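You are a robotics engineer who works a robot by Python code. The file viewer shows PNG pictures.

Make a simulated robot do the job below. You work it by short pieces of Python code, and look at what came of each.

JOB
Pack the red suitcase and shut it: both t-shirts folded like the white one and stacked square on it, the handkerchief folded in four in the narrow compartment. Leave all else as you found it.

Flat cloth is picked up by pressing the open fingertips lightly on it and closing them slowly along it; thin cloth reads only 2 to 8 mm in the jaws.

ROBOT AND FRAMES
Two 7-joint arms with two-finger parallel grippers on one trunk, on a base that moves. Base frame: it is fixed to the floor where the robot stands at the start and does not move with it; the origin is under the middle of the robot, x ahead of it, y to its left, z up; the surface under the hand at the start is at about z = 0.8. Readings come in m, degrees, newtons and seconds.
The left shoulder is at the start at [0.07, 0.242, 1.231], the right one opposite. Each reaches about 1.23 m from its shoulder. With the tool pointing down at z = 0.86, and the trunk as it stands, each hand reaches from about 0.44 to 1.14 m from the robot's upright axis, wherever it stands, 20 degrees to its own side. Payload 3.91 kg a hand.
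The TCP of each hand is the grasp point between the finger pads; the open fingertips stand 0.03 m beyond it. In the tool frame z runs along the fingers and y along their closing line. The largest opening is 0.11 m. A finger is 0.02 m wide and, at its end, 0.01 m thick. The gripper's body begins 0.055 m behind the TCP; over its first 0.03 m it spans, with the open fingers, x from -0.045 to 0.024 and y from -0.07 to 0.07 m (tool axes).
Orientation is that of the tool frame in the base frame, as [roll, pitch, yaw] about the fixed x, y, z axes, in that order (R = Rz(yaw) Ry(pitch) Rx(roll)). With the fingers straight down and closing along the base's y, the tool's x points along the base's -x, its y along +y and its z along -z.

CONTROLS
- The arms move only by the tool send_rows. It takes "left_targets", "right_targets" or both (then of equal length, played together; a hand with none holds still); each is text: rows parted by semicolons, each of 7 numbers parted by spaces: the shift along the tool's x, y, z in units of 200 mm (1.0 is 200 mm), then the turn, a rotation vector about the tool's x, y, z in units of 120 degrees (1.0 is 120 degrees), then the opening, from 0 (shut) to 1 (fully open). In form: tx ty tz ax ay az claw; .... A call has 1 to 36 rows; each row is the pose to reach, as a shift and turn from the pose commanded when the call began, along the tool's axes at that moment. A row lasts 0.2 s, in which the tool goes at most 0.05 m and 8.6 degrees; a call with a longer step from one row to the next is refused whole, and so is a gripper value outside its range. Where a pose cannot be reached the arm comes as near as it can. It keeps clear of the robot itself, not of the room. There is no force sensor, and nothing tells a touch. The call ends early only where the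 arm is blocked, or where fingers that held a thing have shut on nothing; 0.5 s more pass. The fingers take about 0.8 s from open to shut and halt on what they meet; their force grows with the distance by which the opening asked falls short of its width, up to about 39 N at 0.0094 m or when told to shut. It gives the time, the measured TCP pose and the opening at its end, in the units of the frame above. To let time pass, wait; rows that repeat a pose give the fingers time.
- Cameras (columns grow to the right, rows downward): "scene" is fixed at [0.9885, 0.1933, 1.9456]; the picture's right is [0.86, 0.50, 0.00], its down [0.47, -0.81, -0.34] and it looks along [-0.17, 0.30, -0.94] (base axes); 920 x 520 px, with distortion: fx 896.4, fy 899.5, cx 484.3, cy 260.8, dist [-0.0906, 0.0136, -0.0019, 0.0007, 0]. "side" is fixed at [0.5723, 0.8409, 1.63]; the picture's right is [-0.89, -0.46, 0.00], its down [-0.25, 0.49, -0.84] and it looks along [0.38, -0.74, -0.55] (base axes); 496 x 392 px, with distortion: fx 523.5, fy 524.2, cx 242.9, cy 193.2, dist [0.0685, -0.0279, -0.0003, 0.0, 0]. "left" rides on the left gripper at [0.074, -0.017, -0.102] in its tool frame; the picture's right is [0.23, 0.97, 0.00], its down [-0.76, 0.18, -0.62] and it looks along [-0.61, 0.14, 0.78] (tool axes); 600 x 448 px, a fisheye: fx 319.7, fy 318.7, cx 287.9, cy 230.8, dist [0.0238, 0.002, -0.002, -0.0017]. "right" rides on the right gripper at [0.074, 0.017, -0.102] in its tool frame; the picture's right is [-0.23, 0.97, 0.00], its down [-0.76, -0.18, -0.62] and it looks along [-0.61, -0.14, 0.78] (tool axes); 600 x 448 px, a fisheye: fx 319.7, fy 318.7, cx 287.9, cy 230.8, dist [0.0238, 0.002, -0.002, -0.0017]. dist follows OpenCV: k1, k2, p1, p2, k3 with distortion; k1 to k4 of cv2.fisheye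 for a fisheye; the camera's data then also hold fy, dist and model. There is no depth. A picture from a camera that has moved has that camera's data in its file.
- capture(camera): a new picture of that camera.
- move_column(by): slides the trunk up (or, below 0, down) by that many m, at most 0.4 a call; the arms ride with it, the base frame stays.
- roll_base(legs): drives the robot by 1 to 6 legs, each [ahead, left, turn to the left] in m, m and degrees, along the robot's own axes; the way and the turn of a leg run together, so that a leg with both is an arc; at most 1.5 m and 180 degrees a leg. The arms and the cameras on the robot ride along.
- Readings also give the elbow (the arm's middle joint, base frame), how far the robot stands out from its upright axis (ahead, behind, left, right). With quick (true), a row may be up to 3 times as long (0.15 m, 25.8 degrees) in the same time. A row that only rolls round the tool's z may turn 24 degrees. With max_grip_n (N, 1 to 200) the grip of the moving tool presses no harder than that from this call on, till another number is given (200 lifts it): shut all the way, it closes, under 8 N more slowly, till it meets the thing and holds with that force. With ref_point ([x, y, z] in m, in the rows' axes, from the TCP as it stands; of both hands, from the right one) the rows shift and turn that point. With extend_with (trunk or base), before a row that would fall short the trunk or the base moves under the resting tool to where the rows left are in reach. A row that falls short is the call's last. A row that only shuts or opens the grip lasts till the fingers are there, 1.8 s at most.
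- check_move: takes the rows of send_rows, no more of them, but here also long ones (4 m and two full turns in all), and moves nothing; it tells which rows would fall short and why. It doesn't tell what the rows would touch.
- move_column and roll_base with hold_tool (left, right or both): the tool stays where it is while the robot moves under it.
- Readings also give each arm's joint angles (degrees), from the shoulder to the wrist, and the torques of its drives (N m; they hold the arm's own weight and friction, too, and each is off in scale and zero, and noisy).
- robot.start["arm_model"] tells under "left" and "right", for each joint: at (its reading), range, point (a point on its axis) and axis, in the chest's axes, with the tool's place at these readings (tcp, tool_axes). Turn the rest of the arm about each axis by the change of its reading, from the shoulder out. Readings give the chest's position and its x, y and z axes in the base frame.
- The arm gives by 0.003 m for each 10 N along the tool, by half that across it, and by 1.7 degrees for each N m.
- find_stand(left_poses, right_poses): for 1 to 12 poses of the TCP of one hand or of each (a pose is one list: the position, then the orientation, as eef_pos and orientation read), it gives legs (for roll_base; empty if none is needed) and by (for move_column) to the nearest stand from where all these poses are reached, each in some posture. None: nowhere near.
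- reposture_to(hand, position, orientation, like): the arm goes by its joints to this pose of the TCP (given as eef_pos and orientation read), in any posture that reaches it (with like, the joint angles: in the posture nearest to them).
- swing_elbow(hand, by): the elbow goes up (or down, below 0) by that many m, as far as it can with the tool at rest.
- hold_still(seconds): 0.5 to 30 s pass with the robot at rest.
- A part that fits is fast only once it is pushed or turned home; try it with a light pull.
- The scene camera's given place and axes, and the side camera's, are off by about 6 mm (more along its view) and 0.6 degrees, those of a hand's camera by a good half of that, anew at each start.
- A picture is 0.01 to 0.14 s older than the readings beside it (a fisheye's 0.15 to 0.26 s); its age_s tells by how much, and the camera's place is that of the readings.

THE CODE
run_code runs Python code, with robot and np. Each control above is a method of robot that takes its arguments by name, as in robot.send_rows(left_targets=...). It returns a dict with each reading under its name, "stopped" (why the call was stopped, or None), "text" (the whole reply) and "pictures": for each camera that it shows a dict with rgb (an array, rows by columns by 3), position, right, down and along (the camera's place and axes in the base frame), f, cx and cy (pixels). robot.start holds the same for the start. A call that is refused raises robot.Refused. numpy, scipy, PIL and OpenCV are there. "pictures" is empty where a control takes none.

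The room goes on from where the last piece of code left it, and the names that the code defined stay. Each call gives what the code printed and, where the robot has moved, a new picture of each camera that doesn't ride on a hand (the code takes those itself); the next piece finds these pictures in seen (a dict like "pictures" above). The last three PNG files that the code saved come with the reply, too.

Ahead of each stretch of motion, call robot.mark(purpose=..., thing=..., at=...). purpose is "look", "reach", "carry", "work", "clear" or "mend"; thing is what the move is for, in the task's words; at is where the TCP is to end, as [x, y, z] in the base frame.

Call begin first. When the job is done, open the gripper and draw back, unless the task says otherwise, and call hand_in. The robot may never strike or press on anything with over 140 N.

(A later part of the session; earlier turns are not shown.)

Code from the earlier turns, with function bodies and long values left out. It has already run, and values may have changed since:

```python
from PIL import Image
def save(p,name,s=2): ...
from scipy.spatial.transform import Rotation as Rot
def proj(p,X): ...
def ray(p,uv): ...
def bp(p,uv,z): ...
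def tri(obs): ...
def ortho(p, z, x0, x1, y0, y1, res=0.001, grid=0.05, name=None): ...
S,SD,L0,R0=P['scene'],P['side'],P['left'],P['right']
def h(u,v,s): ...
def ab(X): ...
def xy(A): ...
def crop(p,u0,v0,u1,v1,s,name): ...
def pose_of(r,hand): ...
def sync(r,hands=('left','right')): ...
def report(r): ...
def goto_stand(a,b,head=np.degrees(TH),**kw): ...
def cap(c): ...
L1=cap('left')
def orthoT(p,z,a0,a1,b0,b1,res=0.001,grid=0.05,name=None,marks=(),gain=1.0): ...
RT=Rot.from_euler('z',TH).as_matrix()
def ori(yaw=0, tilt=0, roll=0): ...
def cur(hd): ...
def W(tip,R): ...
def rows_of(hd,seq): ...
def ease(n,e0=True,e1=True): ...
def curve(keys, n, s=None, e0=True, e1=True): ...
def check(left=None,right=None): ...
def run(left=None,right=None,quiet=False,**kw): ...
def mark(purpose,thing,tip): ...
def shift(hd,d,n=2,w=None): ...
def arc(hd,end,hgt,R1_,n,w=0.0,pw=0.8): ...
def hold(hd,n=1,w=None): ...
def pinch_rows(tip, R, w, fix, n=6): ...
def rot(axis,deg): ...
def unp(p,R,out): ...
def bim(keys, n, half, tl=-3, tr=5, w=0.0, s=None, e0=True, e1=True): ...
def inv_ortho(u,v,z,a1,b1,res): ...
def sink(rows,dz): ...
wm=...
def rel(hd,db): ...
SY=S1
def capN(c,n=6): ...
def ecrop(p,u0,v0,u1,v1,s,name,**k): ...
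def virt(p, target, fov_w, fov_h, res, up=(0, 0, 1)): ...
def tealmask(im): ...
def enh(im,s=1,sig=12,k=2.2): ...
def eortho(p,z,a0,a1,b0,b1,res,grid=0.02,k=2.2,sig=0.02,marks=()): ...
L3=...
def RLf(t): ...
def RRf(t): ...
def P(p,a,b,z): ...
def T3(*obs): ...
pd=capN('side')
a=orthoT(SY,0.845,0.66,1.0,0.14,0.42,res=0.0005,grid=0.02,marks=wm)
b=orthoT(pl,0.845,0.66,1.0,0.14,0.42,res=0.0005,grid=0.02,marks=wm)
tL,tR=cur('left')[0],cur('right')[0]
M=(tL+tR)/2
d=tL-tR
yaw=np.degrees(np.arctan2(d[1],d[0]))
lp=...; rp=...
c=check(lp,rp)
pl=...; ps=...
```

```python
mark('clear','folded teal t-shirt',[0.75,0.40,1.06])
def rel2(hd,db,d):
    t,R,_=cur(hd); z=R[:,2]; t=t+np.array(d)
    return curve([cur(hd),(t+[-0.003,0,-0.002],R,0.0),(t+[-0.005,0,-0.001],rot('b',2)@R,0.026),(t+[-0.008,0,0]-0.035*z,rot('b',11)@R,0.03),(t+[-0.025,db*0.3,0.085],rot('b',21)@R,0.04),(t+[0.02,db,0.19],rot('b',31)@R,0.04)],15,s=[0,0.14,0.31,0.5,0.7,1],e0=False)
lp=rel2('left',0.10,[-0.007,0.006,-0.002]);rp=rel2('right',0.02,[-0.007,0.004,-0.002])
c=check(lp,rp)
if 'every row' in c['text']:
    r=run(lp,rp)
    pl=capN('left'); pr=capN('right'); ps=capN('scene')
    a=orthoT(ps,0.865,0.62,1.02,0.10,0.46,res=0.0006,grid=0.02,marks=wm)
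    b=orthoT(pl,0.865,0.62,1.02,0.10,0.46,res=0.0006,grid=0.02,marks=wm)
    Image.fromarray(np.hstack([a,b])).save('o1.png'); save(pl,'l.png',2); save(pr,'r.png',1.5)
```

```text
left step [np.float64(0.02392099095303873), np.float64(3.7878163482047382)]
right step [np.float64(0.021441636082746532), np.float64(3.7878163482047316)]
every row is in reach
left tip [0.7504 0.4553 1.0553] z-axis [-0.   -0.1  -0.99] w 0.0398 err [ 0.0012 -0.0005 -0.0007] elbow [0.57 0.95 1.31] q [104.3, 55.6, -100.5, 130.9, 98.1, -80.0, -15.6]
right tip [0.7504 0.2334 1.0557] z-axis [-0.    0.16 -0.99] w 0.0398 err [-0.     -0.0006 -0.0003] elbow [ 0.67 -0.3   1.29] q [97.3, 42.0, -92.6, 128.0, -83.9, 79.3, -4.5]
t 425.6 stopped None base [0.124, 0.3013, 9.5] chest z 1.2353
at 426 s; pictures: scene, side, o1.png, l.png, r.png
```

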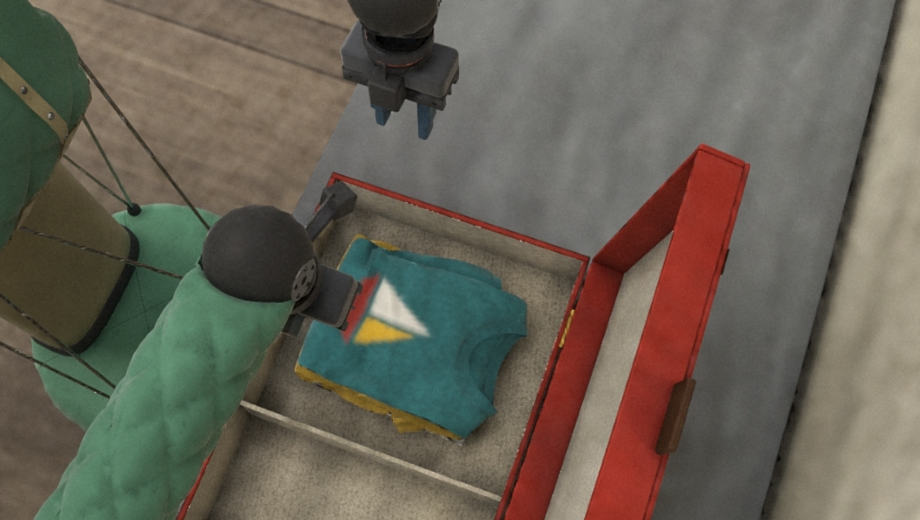

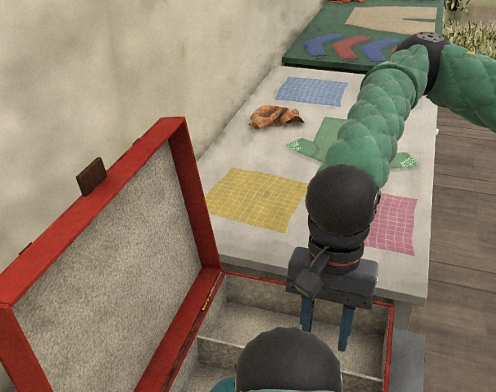

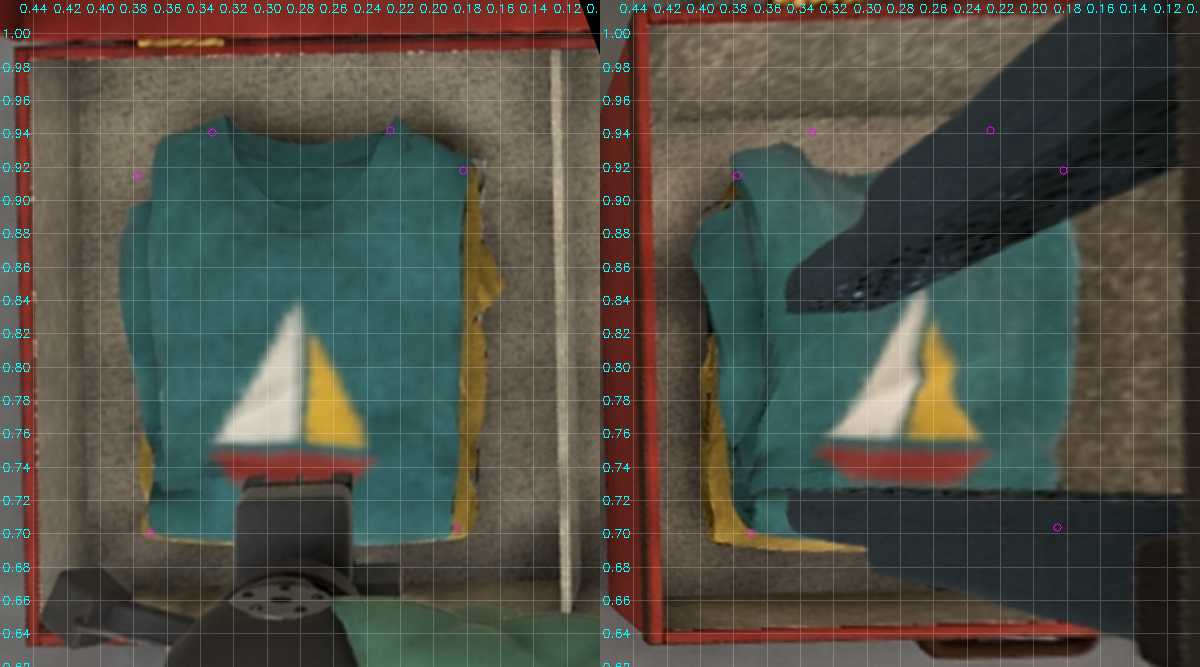

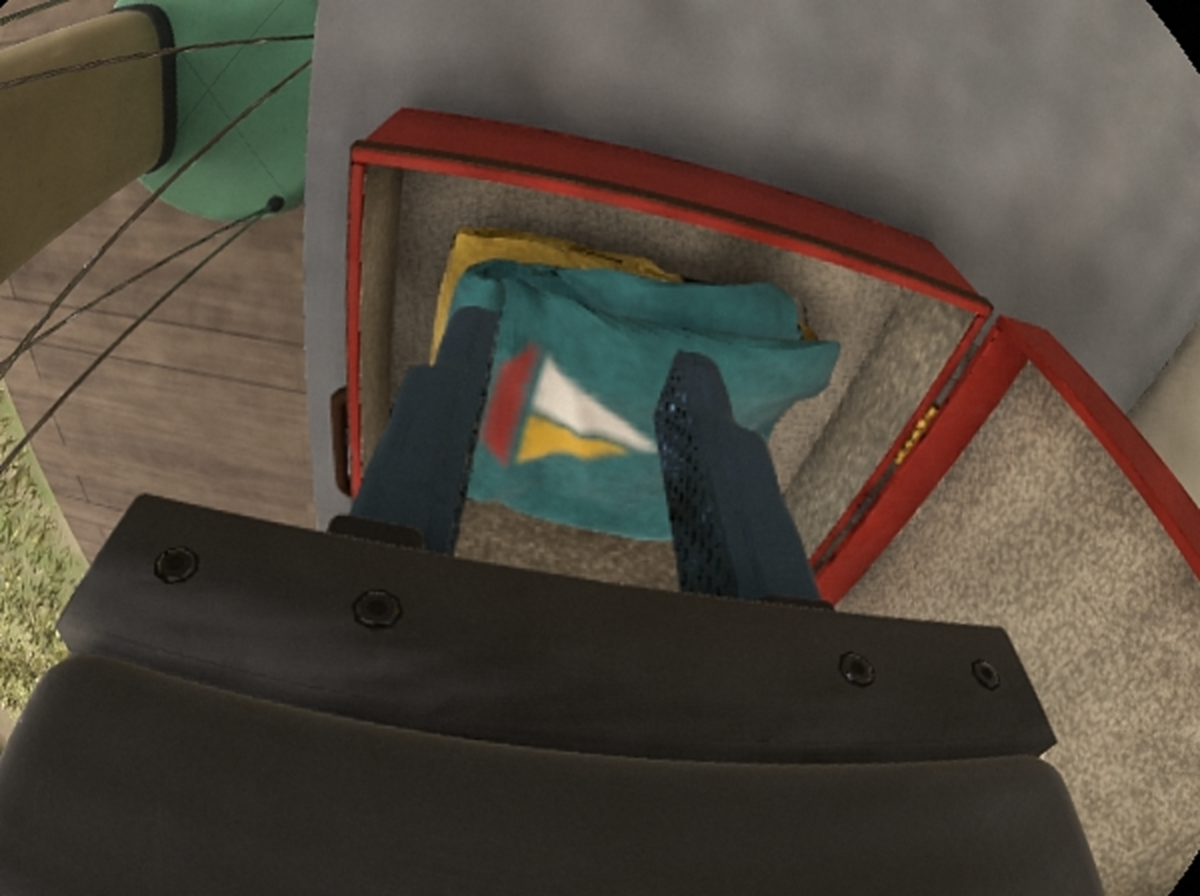

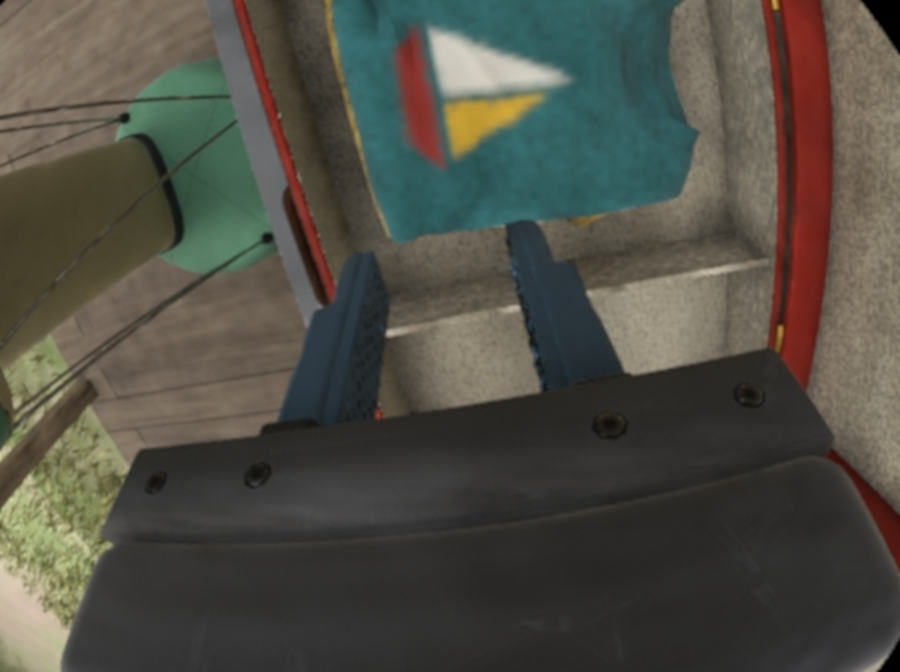

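```python
ST=ps
print(ab(L0['position']),ab(L1['position']),ab(L3['position']) if 'L3' in globals() else None)
save(L0,'l.png',1.5); save(L1,'l2.png',1.5); save(L3,'l3.png',1.5)
```

```text
[0.6558 0.404  1.2979] [0.7729 1.3543 1.2979] [1.0349 1.     1.4121]
at 426 s; pictures: l.png, l2.png, l3.png
```

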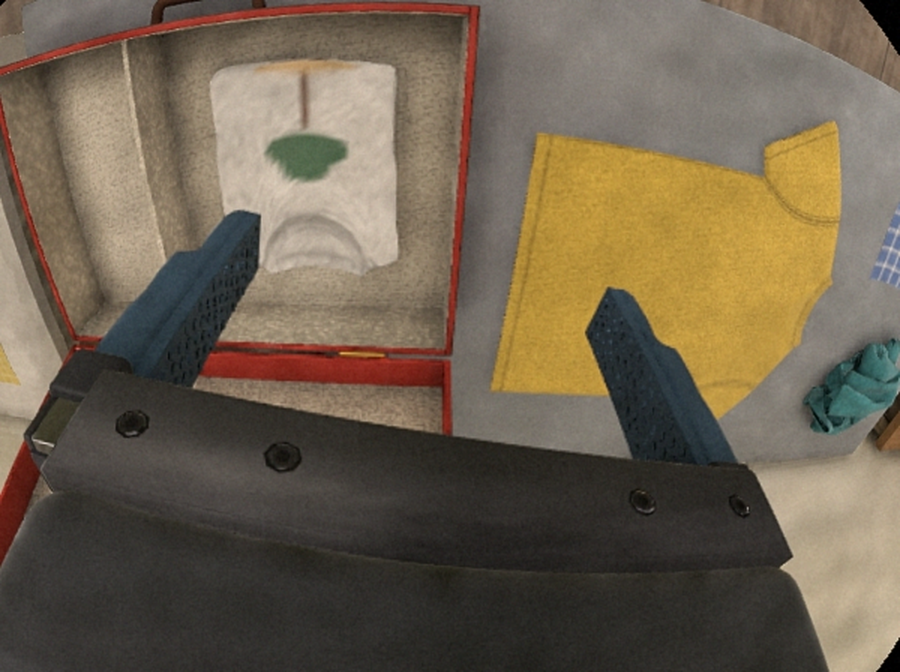

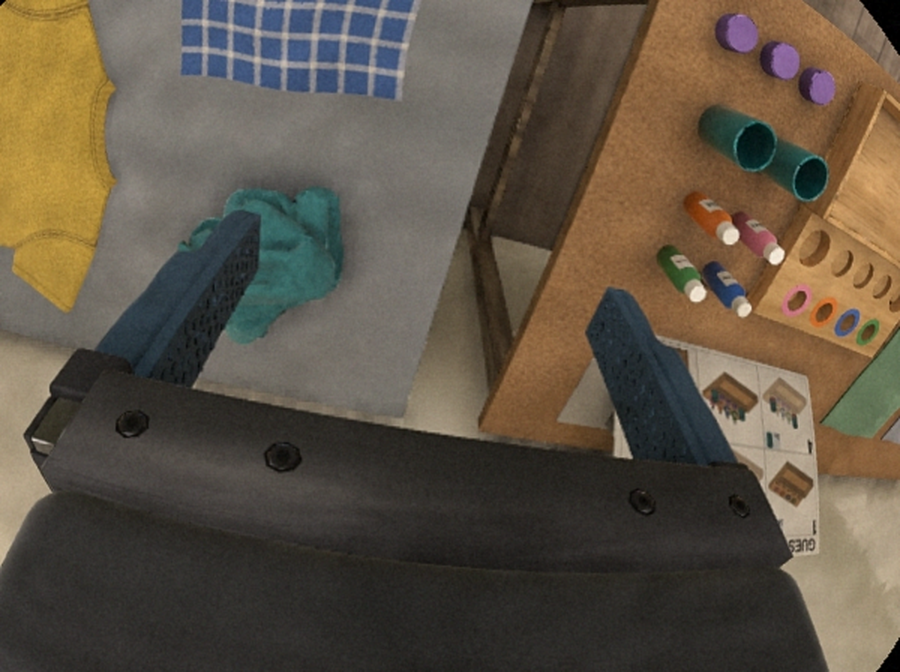

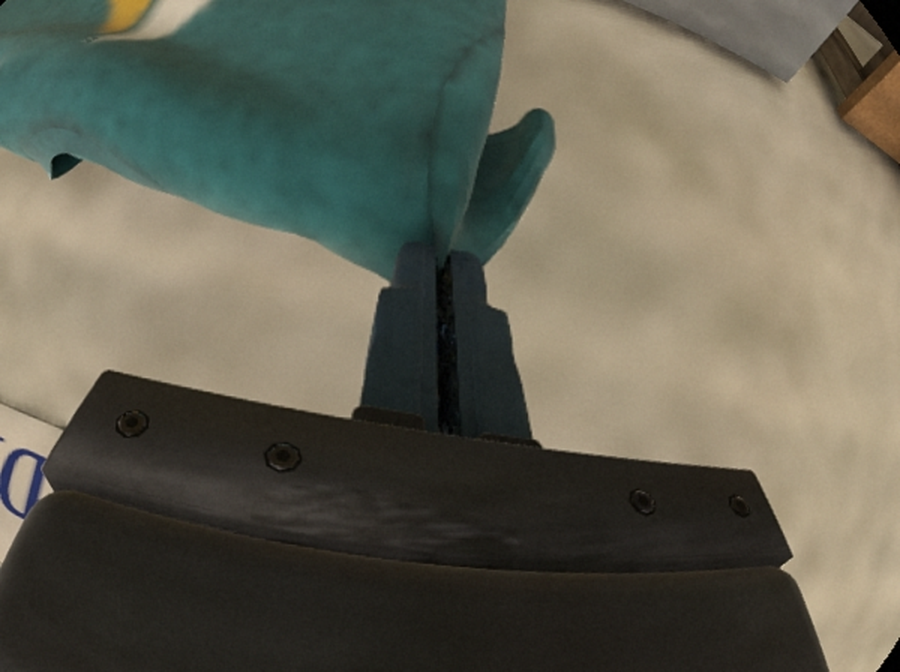

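```python
mark('reach','handkerchief, near corners',[0.66,1.325,0.90])
r=goto_stand(0.11,1.14)
lp=curve([cur('left'),((0.655,1.32,0.90),rot('b',-3)@ori(-90,0),0.03)],8)
rp=curve([cur('right'),((0.655,1.11,0.90),rot('b',-3)@ori(-90,0),0.03)],8)
c=check(lp,rp)
if 'every row' in c['text']:
    r=run(lp,rp)
    pl=capN('left'); pr=capN('right')
    a=orthoT(pl,0.801,0.58,0.92,1.06,1.40,res=0.0005,grid=0.02)
    b=orthoT(pr,0.801,0.58,0.92,1.06,1.40,res=0.0005,grid=0.02)
    Image.fromarray(np.hstack([a,b])).save('o1.png')
```

```text
left tip [0.6924 1.3215 1.0551] z-axis [-0.   -0.1  -0.99] w 0.0398 err [0. 0. 0.] elbow [0.51 1.81 1.31] q [104.3, 55.4, -100.5, 130.9, 98.1, -79.9, -15.4]
right tip [0.6914 1.0999 1.055 ] z-axis [-0.    0.16 -0.99] w 0.0398 err [0. 0. 0.] elbow [0.61 0.57 1.29] q [97.2, 42.1, -92.6, 128.0, -84.0, 79.2, -4.6]
t 431.1 stopped None base [-0.0714, 1.1509, 9.5] chest z 1.2352
left step [np.float64(0.024668868877138716), np.float64(1.02798800122062)]
right step [np.float64(0.024688599546321324), np.float64(1.5032613792131546)]
every row is in reach
left tip [0.655  1.3215 0.8997] z-axis [ 0.05 -0.   -1.  ] w 0.0308 err [-0.0002  0.0016 -0.0003] elbow [0.54 1.8  1.25] q [93.7, 52.6, -109.8, 135.0, 76.1, -76.0, -5.8]
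right tip [0.6545 1.1117 0.9006] z-axis [ 0.05  0.   -1.  ] w 0.0308 err [-0.0008  0.0016  0.0006] elbow [0.64 0.62 1.22] q [89.5, 35.5, -104.1, 130.2, -103.2, 79.6, 6.1]
t 433.8 stopped None base [-0.0714, 1.1507, 9.5] chest z 1.2363
at 434 s; pictures: scene, side, o1.png
```

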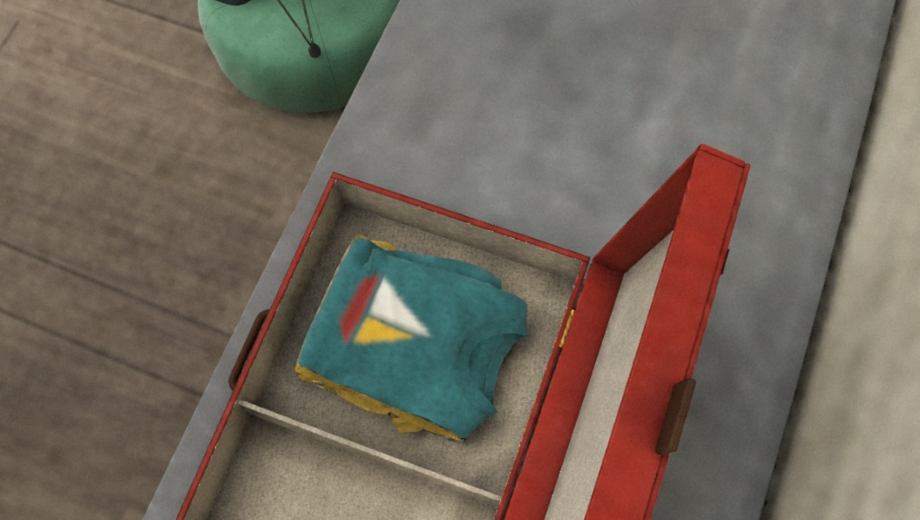

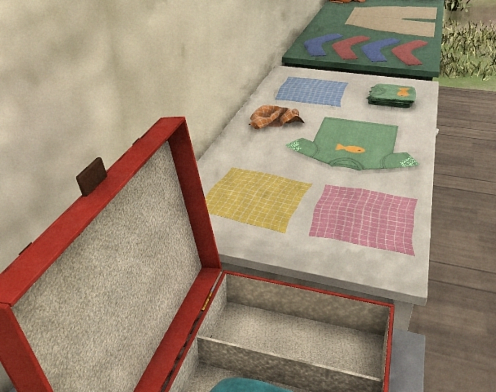

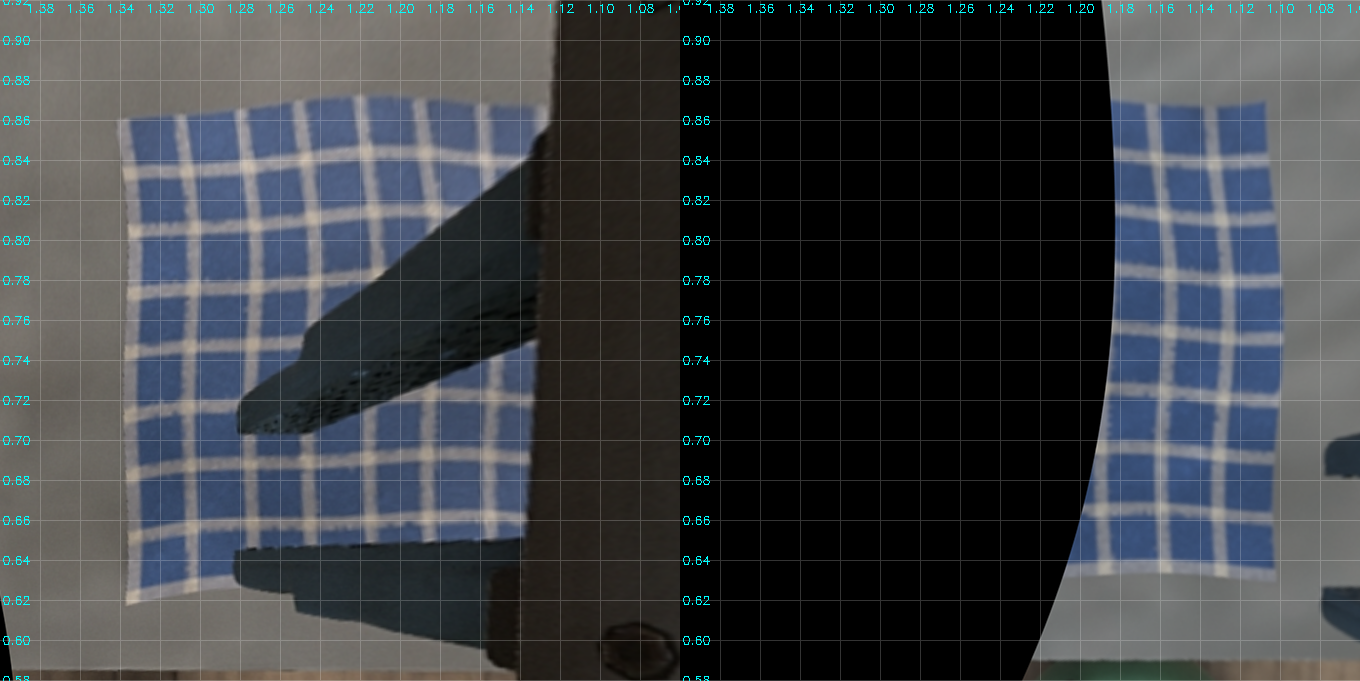

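```python
Rl=Rr=rot('b',-1.5)@ori(-90,0)
tl,tr=np.array([0.638,1.323,0.7982]),np.array([0.647,1.116,0.7982])
mark('reach','handkerchief, near corners',tl)
w=0.028
lp=curve([cur('left'),(tl+[0.001,0,0.025],Rl,w),(tl,Rl,w)],7)+[(tl,Rl,w)]+pinch_rows(tl,Rl,w,[0.6,0,0],6)
rp=curve([cur('right'),(tr+[0.001,0,0.025],Rr,w),(tr,Rr,w)],7)+[(tr,Rr,w)]+pinch_rows(tr,Rr,w,[0.6,0,0],6)
c=check(lp,rp)
if 'every row' in c['text']:
    r=run(lp,rp)
    pl=capN('left',3); pr=capN('right',3)
    save(pl,'l.png',1.5); save(pr,'r.png',1.5)
```

```text
left step [np.float64(0.01832699922144959), np.float64(0.3520128077320166)]
right step [np.float64(0.018171379628189502), np.float64(0.3532839787735601)]
every row is in reach
left tip [0.6442 1.3242 0.8009] z-axis [ 0.03 -0.   -1.  ] w 0.0012 err [-0.0015  0.001   0.0033] elbow [0.55 1.79 1.2 ] q [86.2, 50.7, -114.8, 131.1, 67.0, -70.9, -4.7]
right tip [0.6533 1.1182 0.8013] z-axis [ 0.02 -0.   -1.  ] w 0.0016 err [-0.0015  0.002   0.0037] elbow [0.65 0.64 1.16] q [82.4, 33.3, -108.9, 124.9, -110.7, 75.3, 5.7]
t 437.0 stopped None base [-0.0714, 1.1507, 9.5] chest z 1.2384
at 437 s; pictures: scene, side, l.png, r.png
```

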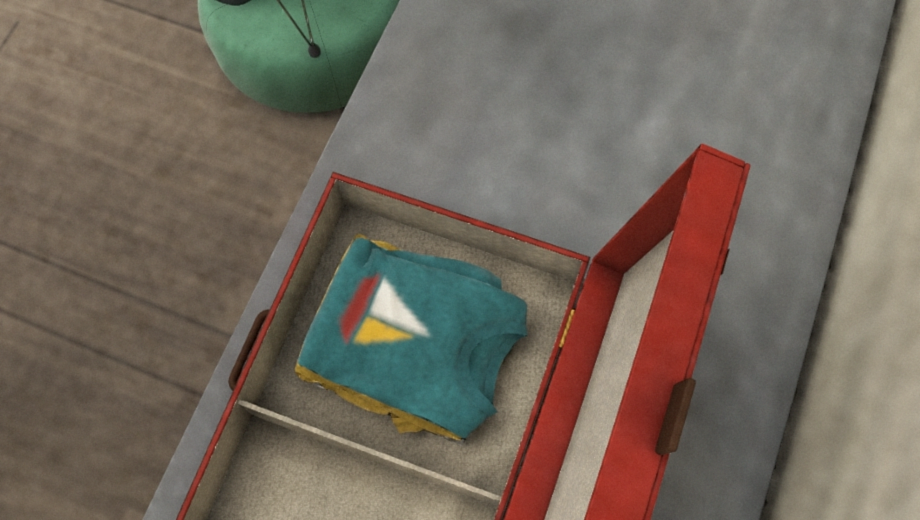

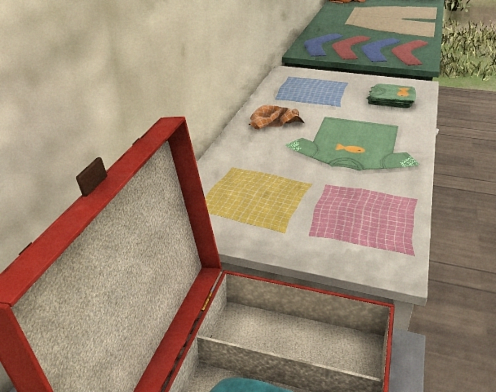

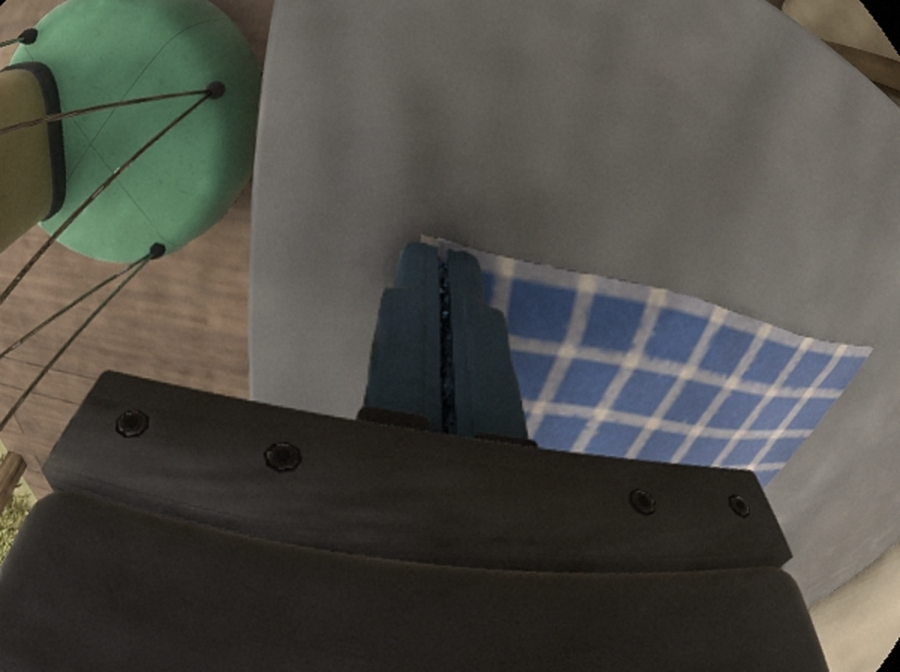

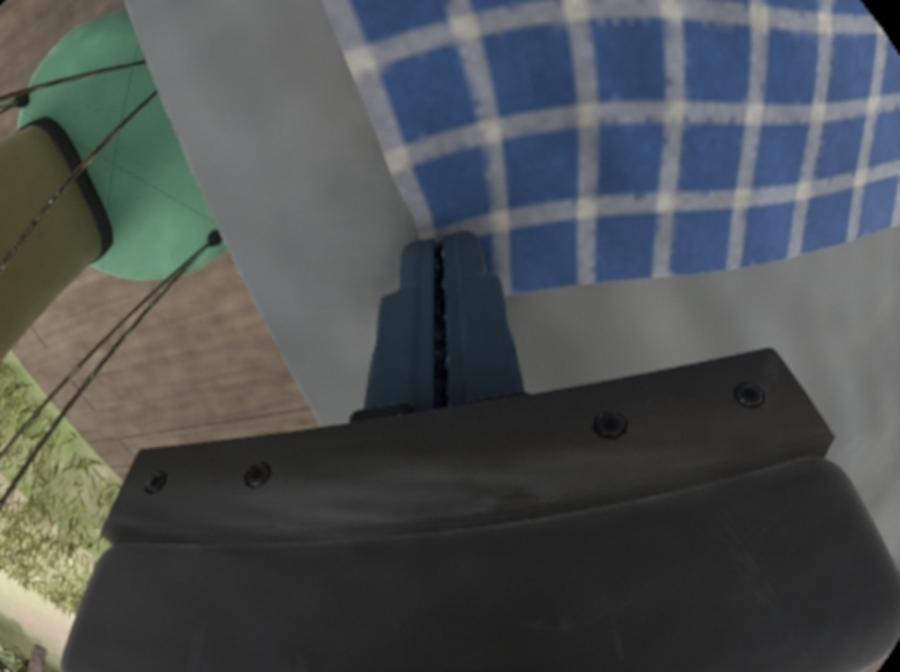

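```python
mark('work','handkerchief, fold in half',[0.832,1.325,0.813])
LP=arc('left',[0.830,1.324,0.813],0.068,rot('b',42)@ori(-90,0),16)
RP=arc('right',[0.836,1.120,0.813],0.066,rot('b',42)@ori(-90,0),16)
c=check(LP,RP)
r=run(LP[:5],RP[:5])
pl=capN('left',3); pr=capN('right',3)
save(pl,'l.png',1.5); save(pr,'r.png',1.5)
```

```text
left step [np.float64(0.02265858629636687), np.float64(3.387817382812501)]
right step [np.float64(0.02232040571239959), np.float64(3.387817382812501)]
every row is in reach
left tip [0.6811 1.3251 0.8529] z-axis [-0.18 -0.   -0.98] w 0.0008 err [-0.0002  0.002   0.001 ] elbow [0.56 1.78 1.23] q [90.0, 49.7, -110.2, 124.1, 88.1, -75.7, -16.2]
right tip [0.6894 1.119  0.8512] z-axis [-0.18  0.   -0.98] w 0.0008 err [-0.0002  0.0022  0.0008] elbow [0.65 0.64 1.19] q [84.9, 33.6, -103.6, 118.1, -91.7, 78.4, -5.7]
t 438.5 stopped None base [-0.0714, 1.1507, 9.5] chest z 1.2383
at 438 s; pictures: scene, side, l.png, r.png
```

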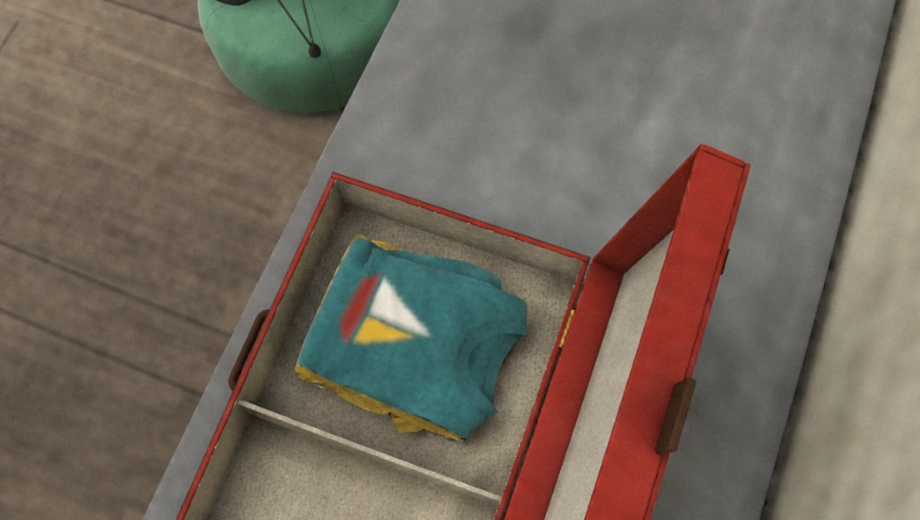

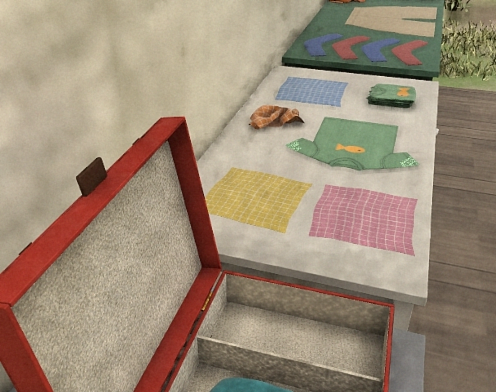

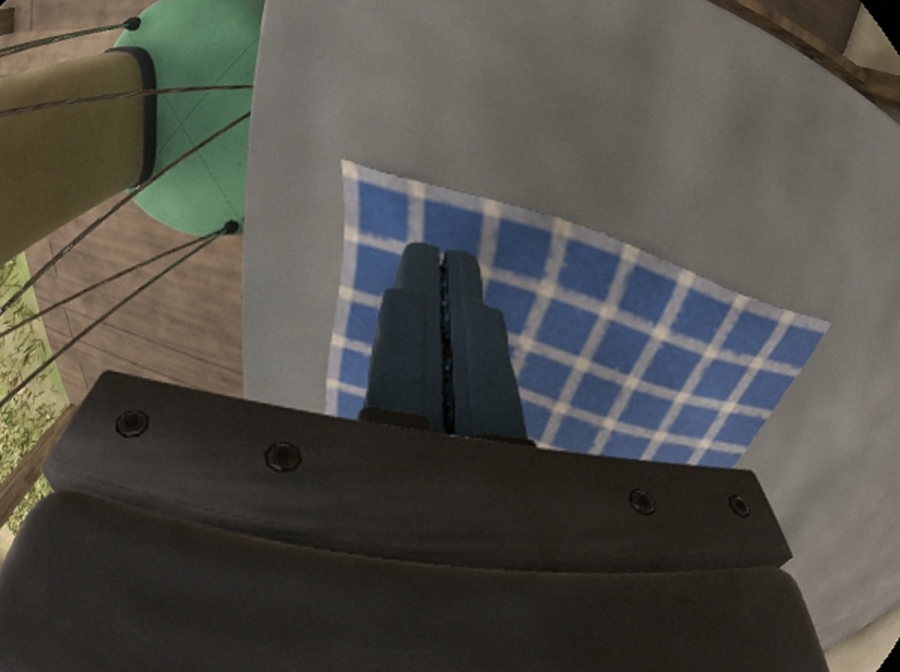

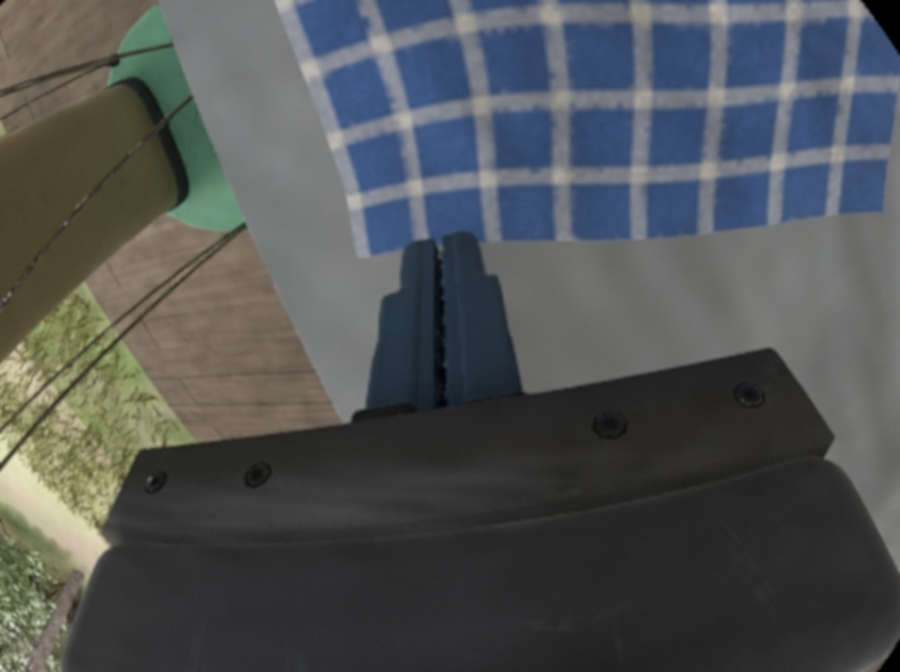

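```python
pl=capN('left'); pr=capN('right')
a=orthoT(pl,0.801,0.58,0.92,1.06,1.40,res=0.0005,grid=0.02)
b=orthoT(pr,0.801,0.58,0.92,1.06,1.40,res=0.0005,grid=0.02)
Image.fromarray(np.hstack([a,b])).save('o1.png')
```

```text
at 438 s; pictures: o1.png
```

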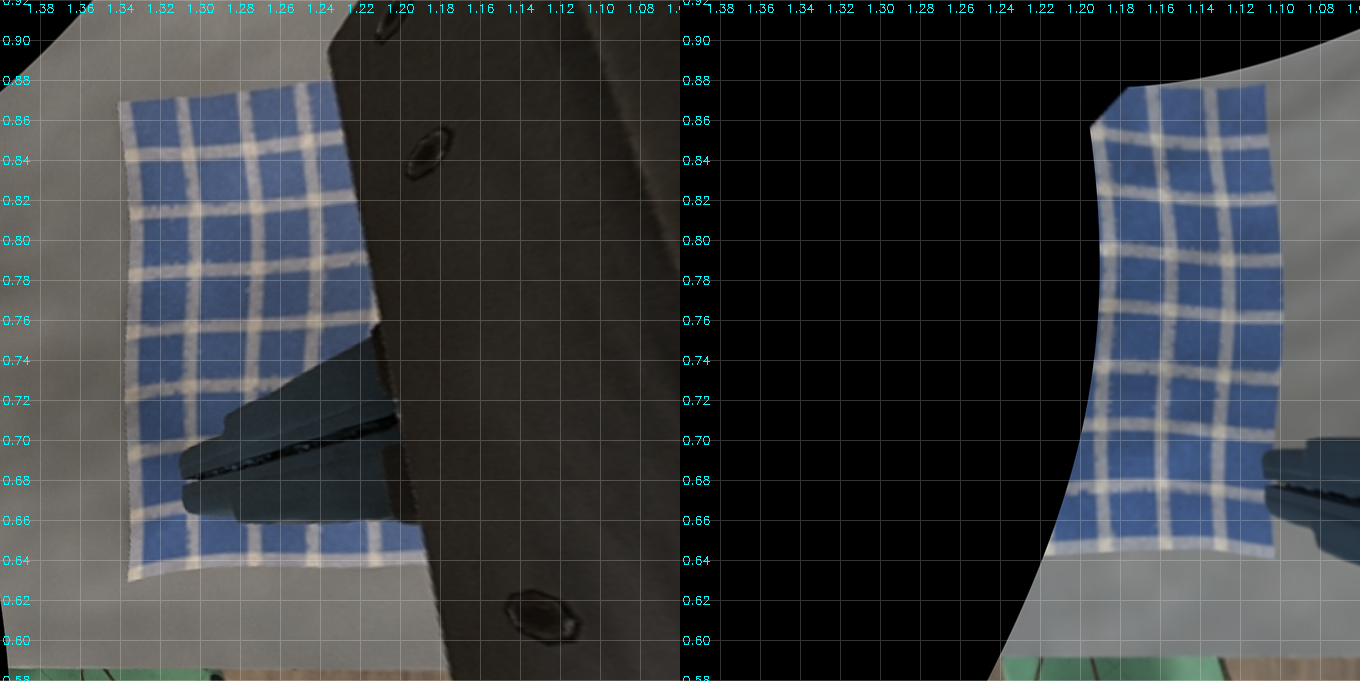

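```python
Rl=Rr=ori(-90,0)
w=0.034
tl,tr=np.array([0.6555,1.321,0.7975]),np.array([0.6655,1.116,0.7975])
mark('mend','handkerchief, take the near corners anew',tl)
lp=curve([cur('left'),(tl+[0.004,0,0.022],Rl,w),(tl,Rl,w)],7)+[(tl,Rl,w)]
rp=curve([cur('right'),(tr+[0.004,0,0.022],Rr,w),(tr,Rr,w)],7)+[(tr,Rr,w)]
r=run(lp,rp)
for hd in ['left','right']:
    R=RT.T@Rot.from_euler('xyz',r[hd+'_orientation'],degrees=True).as_matrix(); print(hd,np.degrees(R[:,2][:2]), np.degrees(R[2,1]))
pl=capN('left',3); pr=capN('right',3)
crop(pl,200,110,400,240,5,'l.png'); crop(pr,200,110,400,240,5,'r.png')
```

```text
left tip [0.6561 1.3222 0.8009] z-axis [-0. -0. -1.] w 0.0339 err [0.0004 0.0012 0.0034] elbow [0.56 1.78 1.2 ] q [87.7, 49.9, -114.9, 129.5, 70.5, -70.7, -6.5]
right tip [0.666  1.1176 0.8013] z-axis [ 0.  0. -1.] w 0.0339 err [0.0002 0.0016 0.0038] elbow [0.65 0.64 1.17] q [83.3, 33.4, -108.5, 123.5, -108.0, 74.8, 3.6]
t 440.4 stopped None base [-0.0713, 1.1507, 9.5] chest z 1.2326
left [-0. -0.] -7.016709298534875e-15
right [0.1002 0.0998] 0.09999979692184464
at 440 s; pictures: scene, side, l.png, r.png
```

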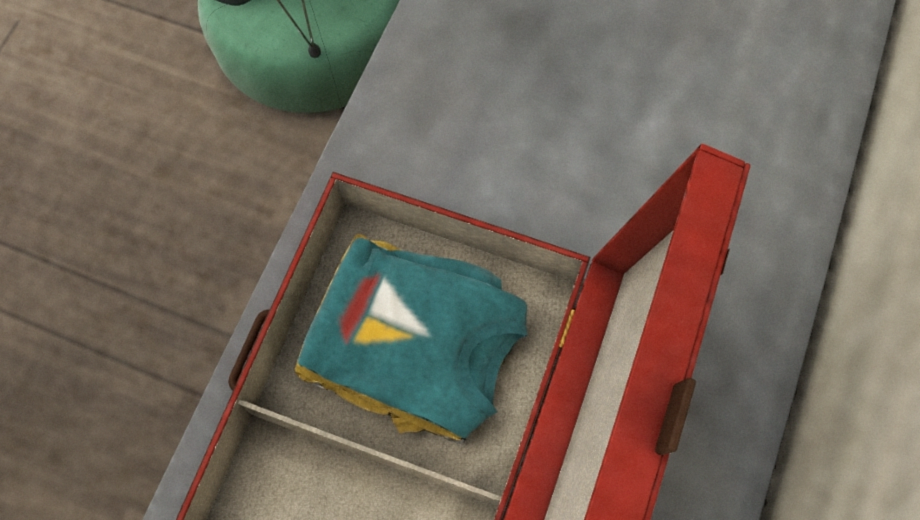

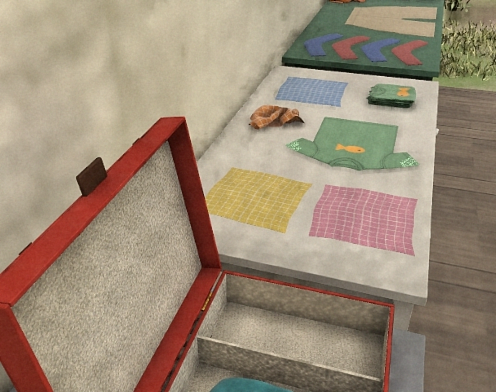

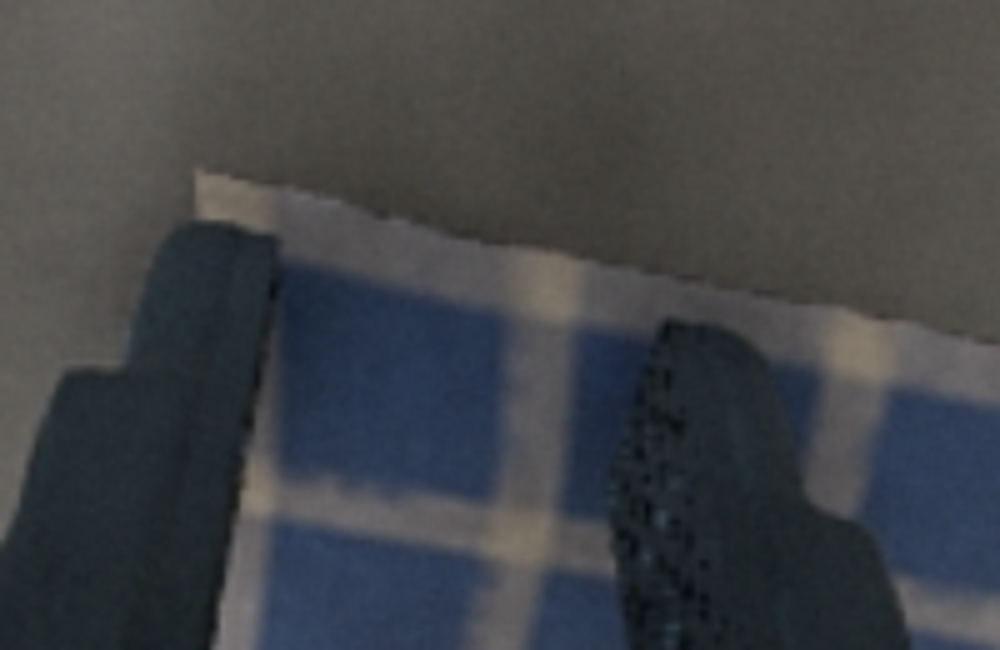

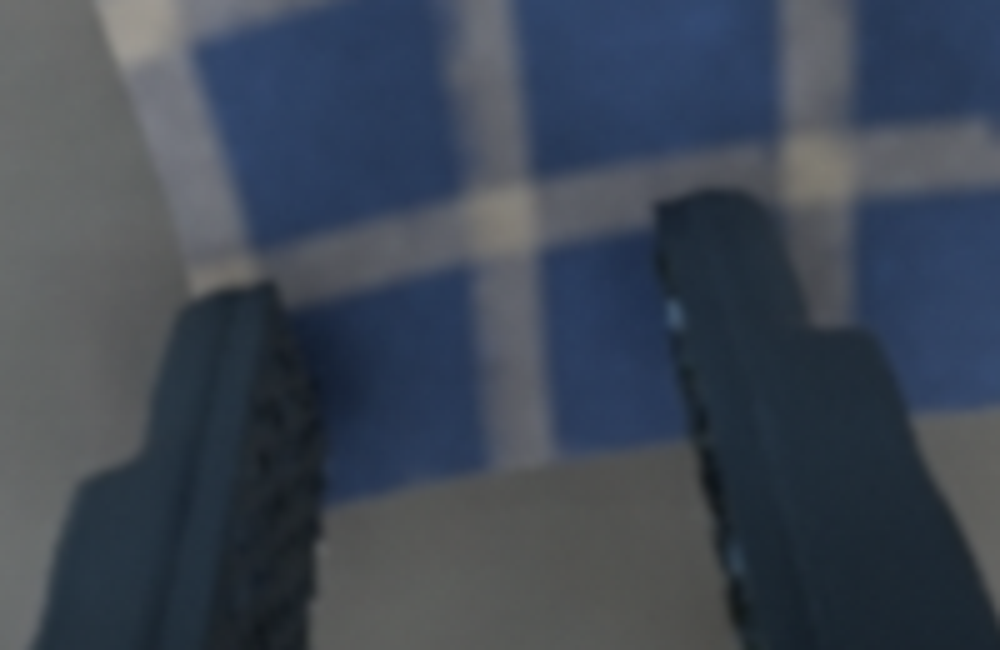

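```python
LP=pinch_rows(tl,Rl,w,[0.3,0,0],9); RP=pinch_rows(tr,Rr,w,[0.3,0,0],9)
r=run(LP[:5],RP[:5])
pl=capN('left',3); pr=capN('right',3)
crop(pl,200,110,400,240,5,'l.png'); crop(pr,200,110,400,240,5,'r.png')
```

```text
left tip [0.6578 1.3223 0.8009] z-axis [-0.   -0.01 -1.  ] w 0.0148 err [-0.0008  0.0014  0.0039] elbow [0.56 1.78 1.2 ] q [87.6, 50.0, -114.8, 129.3, 70.8, -70.4, -7.2]
right tip [0.6682 1.118  0.8013] z-axis [ 0. -0. -1.] w 0.014 err [-0.0005  0.002   0.0043] elbow [0.65 0.64 1.17] q [83.3, 33.2, -108.4, 123.2, -107.7, 75.0, 3.1]
t 442.6 stopped None base [-0.0714, 1.1507, 9.5] chest z 1.2323
at 443 s; pictures: scene, side, l.png, r.png
```

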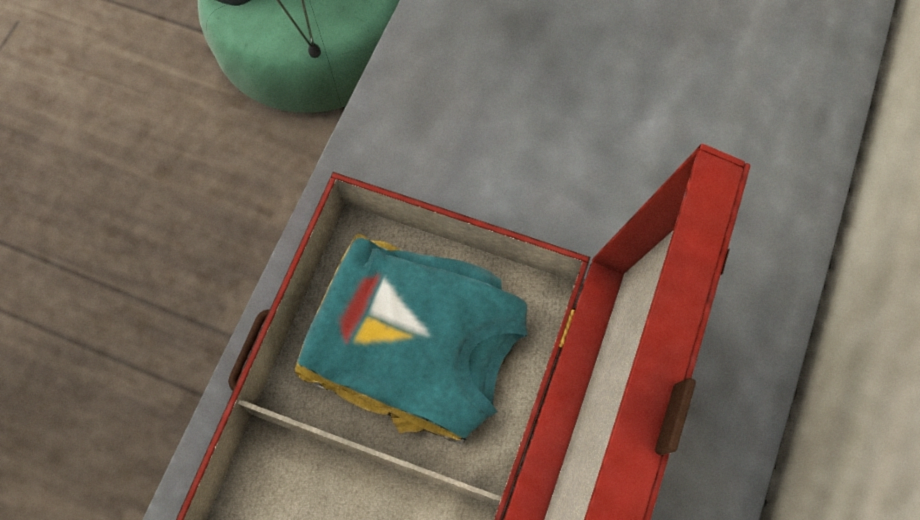

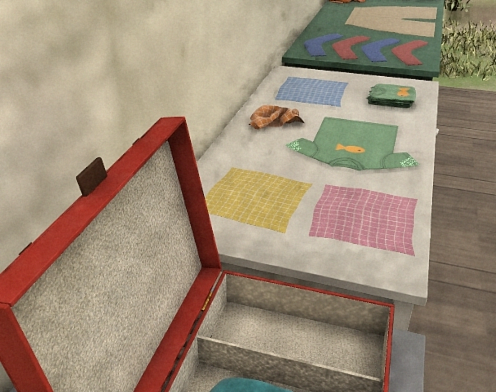

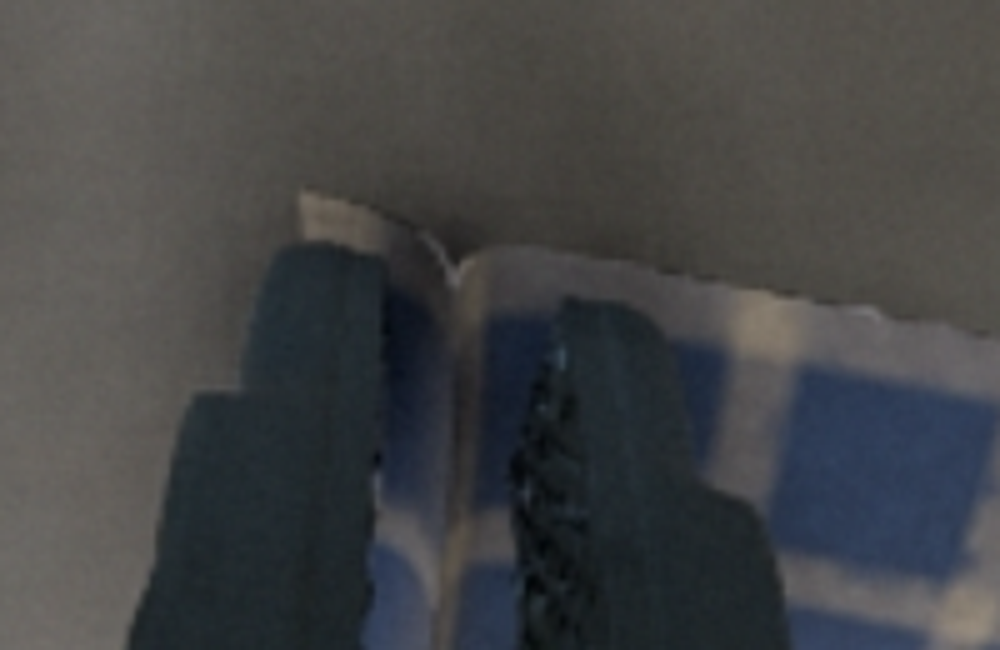

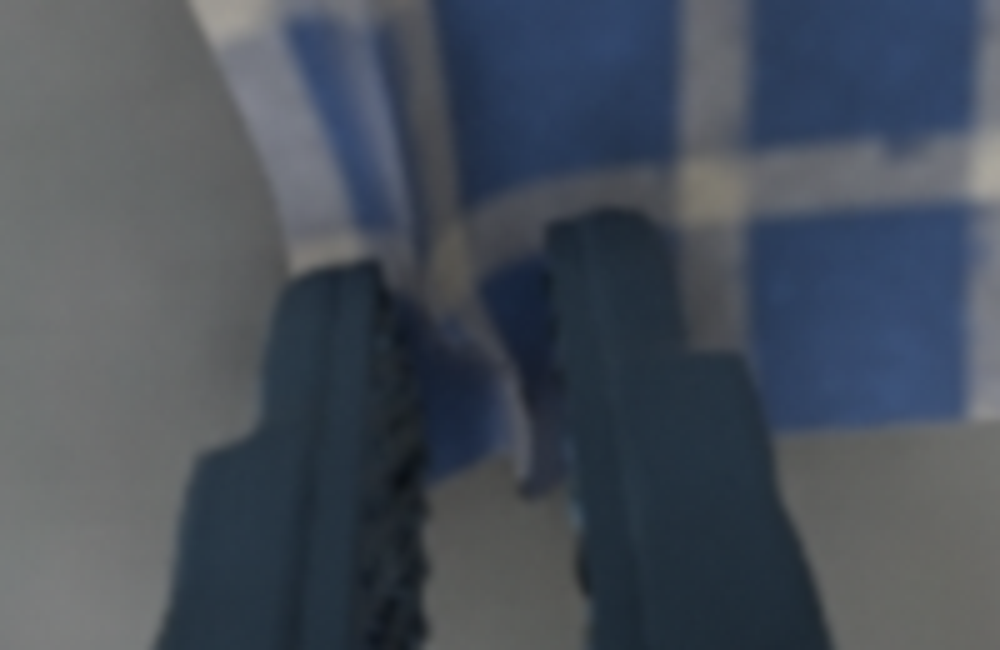

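```python
r=run(LP[5:],RP[5:])
mark('work','handkerchief, fold in half',[0.82,1.323,0.812])
LP=arc('left',[0.818,1.323,0.812],0.056,rot('b',42)@ori(-90,0),15)
RP=arc('right',[0.827,1.119,0.812],0.056,rot('b',42)@ori(-90,0),15)
r=run(LP[:4],RP[:4])
if min(r['left_gripper_width'],r['right_gripper_width'])>0.0013:
    r=run(LP[4:],RP[4:])
pl=capN('left'); pr=capN('right')
a=orthoT(pl,0.803,0.62,0.92,1.06,1.40,res=0.0005,grid=0.02)
b=orthoT(pr,0.803,0.62,0.92,1.06,1.40,res=0.0005,grid=0.02)
Image.fromarray(np.hstack([a,b])).save('o1.png')
save(pl,'l.png',1.5); save(pr,'r.png',1.5)
```

```text
left tip [0.6592 1.3222 0.8009] z-axis [-0.  0. -1.] w 0.0023 err [-0.0011  0.0011  0.0043] elbow [0.56 1.78 1.2 ] q [87.6, 49.8, -114.8, 129.0, 70.8, -70.7, -7.0]
right tip [0.6693 1.118  0.8013] z-axis [ 0. -0. -1.] w 0.0023 err [-0.0012  0.0019  0.0047] elbow [0.65 0.64 1.17] q [83.4, 33.2, -108.4, 123.0, -107.6, 75.0, 2.7]
t 453.4 stopped None base [-0.0714, 1.1507, 9.5] chest z 1.2323
left tip [0.6825 1.3232 0.8346] z-axis [-0.16 -0.   -0.99] w 0.002 err [0.0004 0.002  0.    ] elbow [0.57 1.77 1.22] q [89.9, 48.9, -112.0, 123.8, 86.0, -74.0, -15.5]
right tip [0.6918 1.1179 0.8343] z-axis [-0.16 -0.   -0.99] w 0.0023 err [-0.0001  0.0015 -0.0003] elbow [0.65 0.64 1.18] q [85.0, 33.3, -105.2, 117.9, -93.6, 76.9, -5.5]
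t 455.4 stopped None base [-0.0713, 1.1507, 9.5] chest z 1.235
left tip [0.8186 1.3245 0.8119] z-axis [-0.67  0.   -0.75] w 0.002 err [0.0002 0.0016 0.    ] elbow [0.65 1.67 1.18] q [84.0, 34.8, -108.3, 86.0, 118.0, -95.1, -42.2]
right tip [0.827  1.1196 0.8121] z-axis [-0.67  0.   -0.74] w 0.0023 err [-0.0001  0.0005  0.0001] elbow [0.68 0.73 1.13] q [78.9, 22.9, -100.4, 79.9, -63.1, 96.6, -33.9]
t 458.8 stopped None base [-0.0713, 1.1507, 9.5] chest z 1.2345
at 459 s; pictures: scene, side, o1.png, l.png, r.png
```

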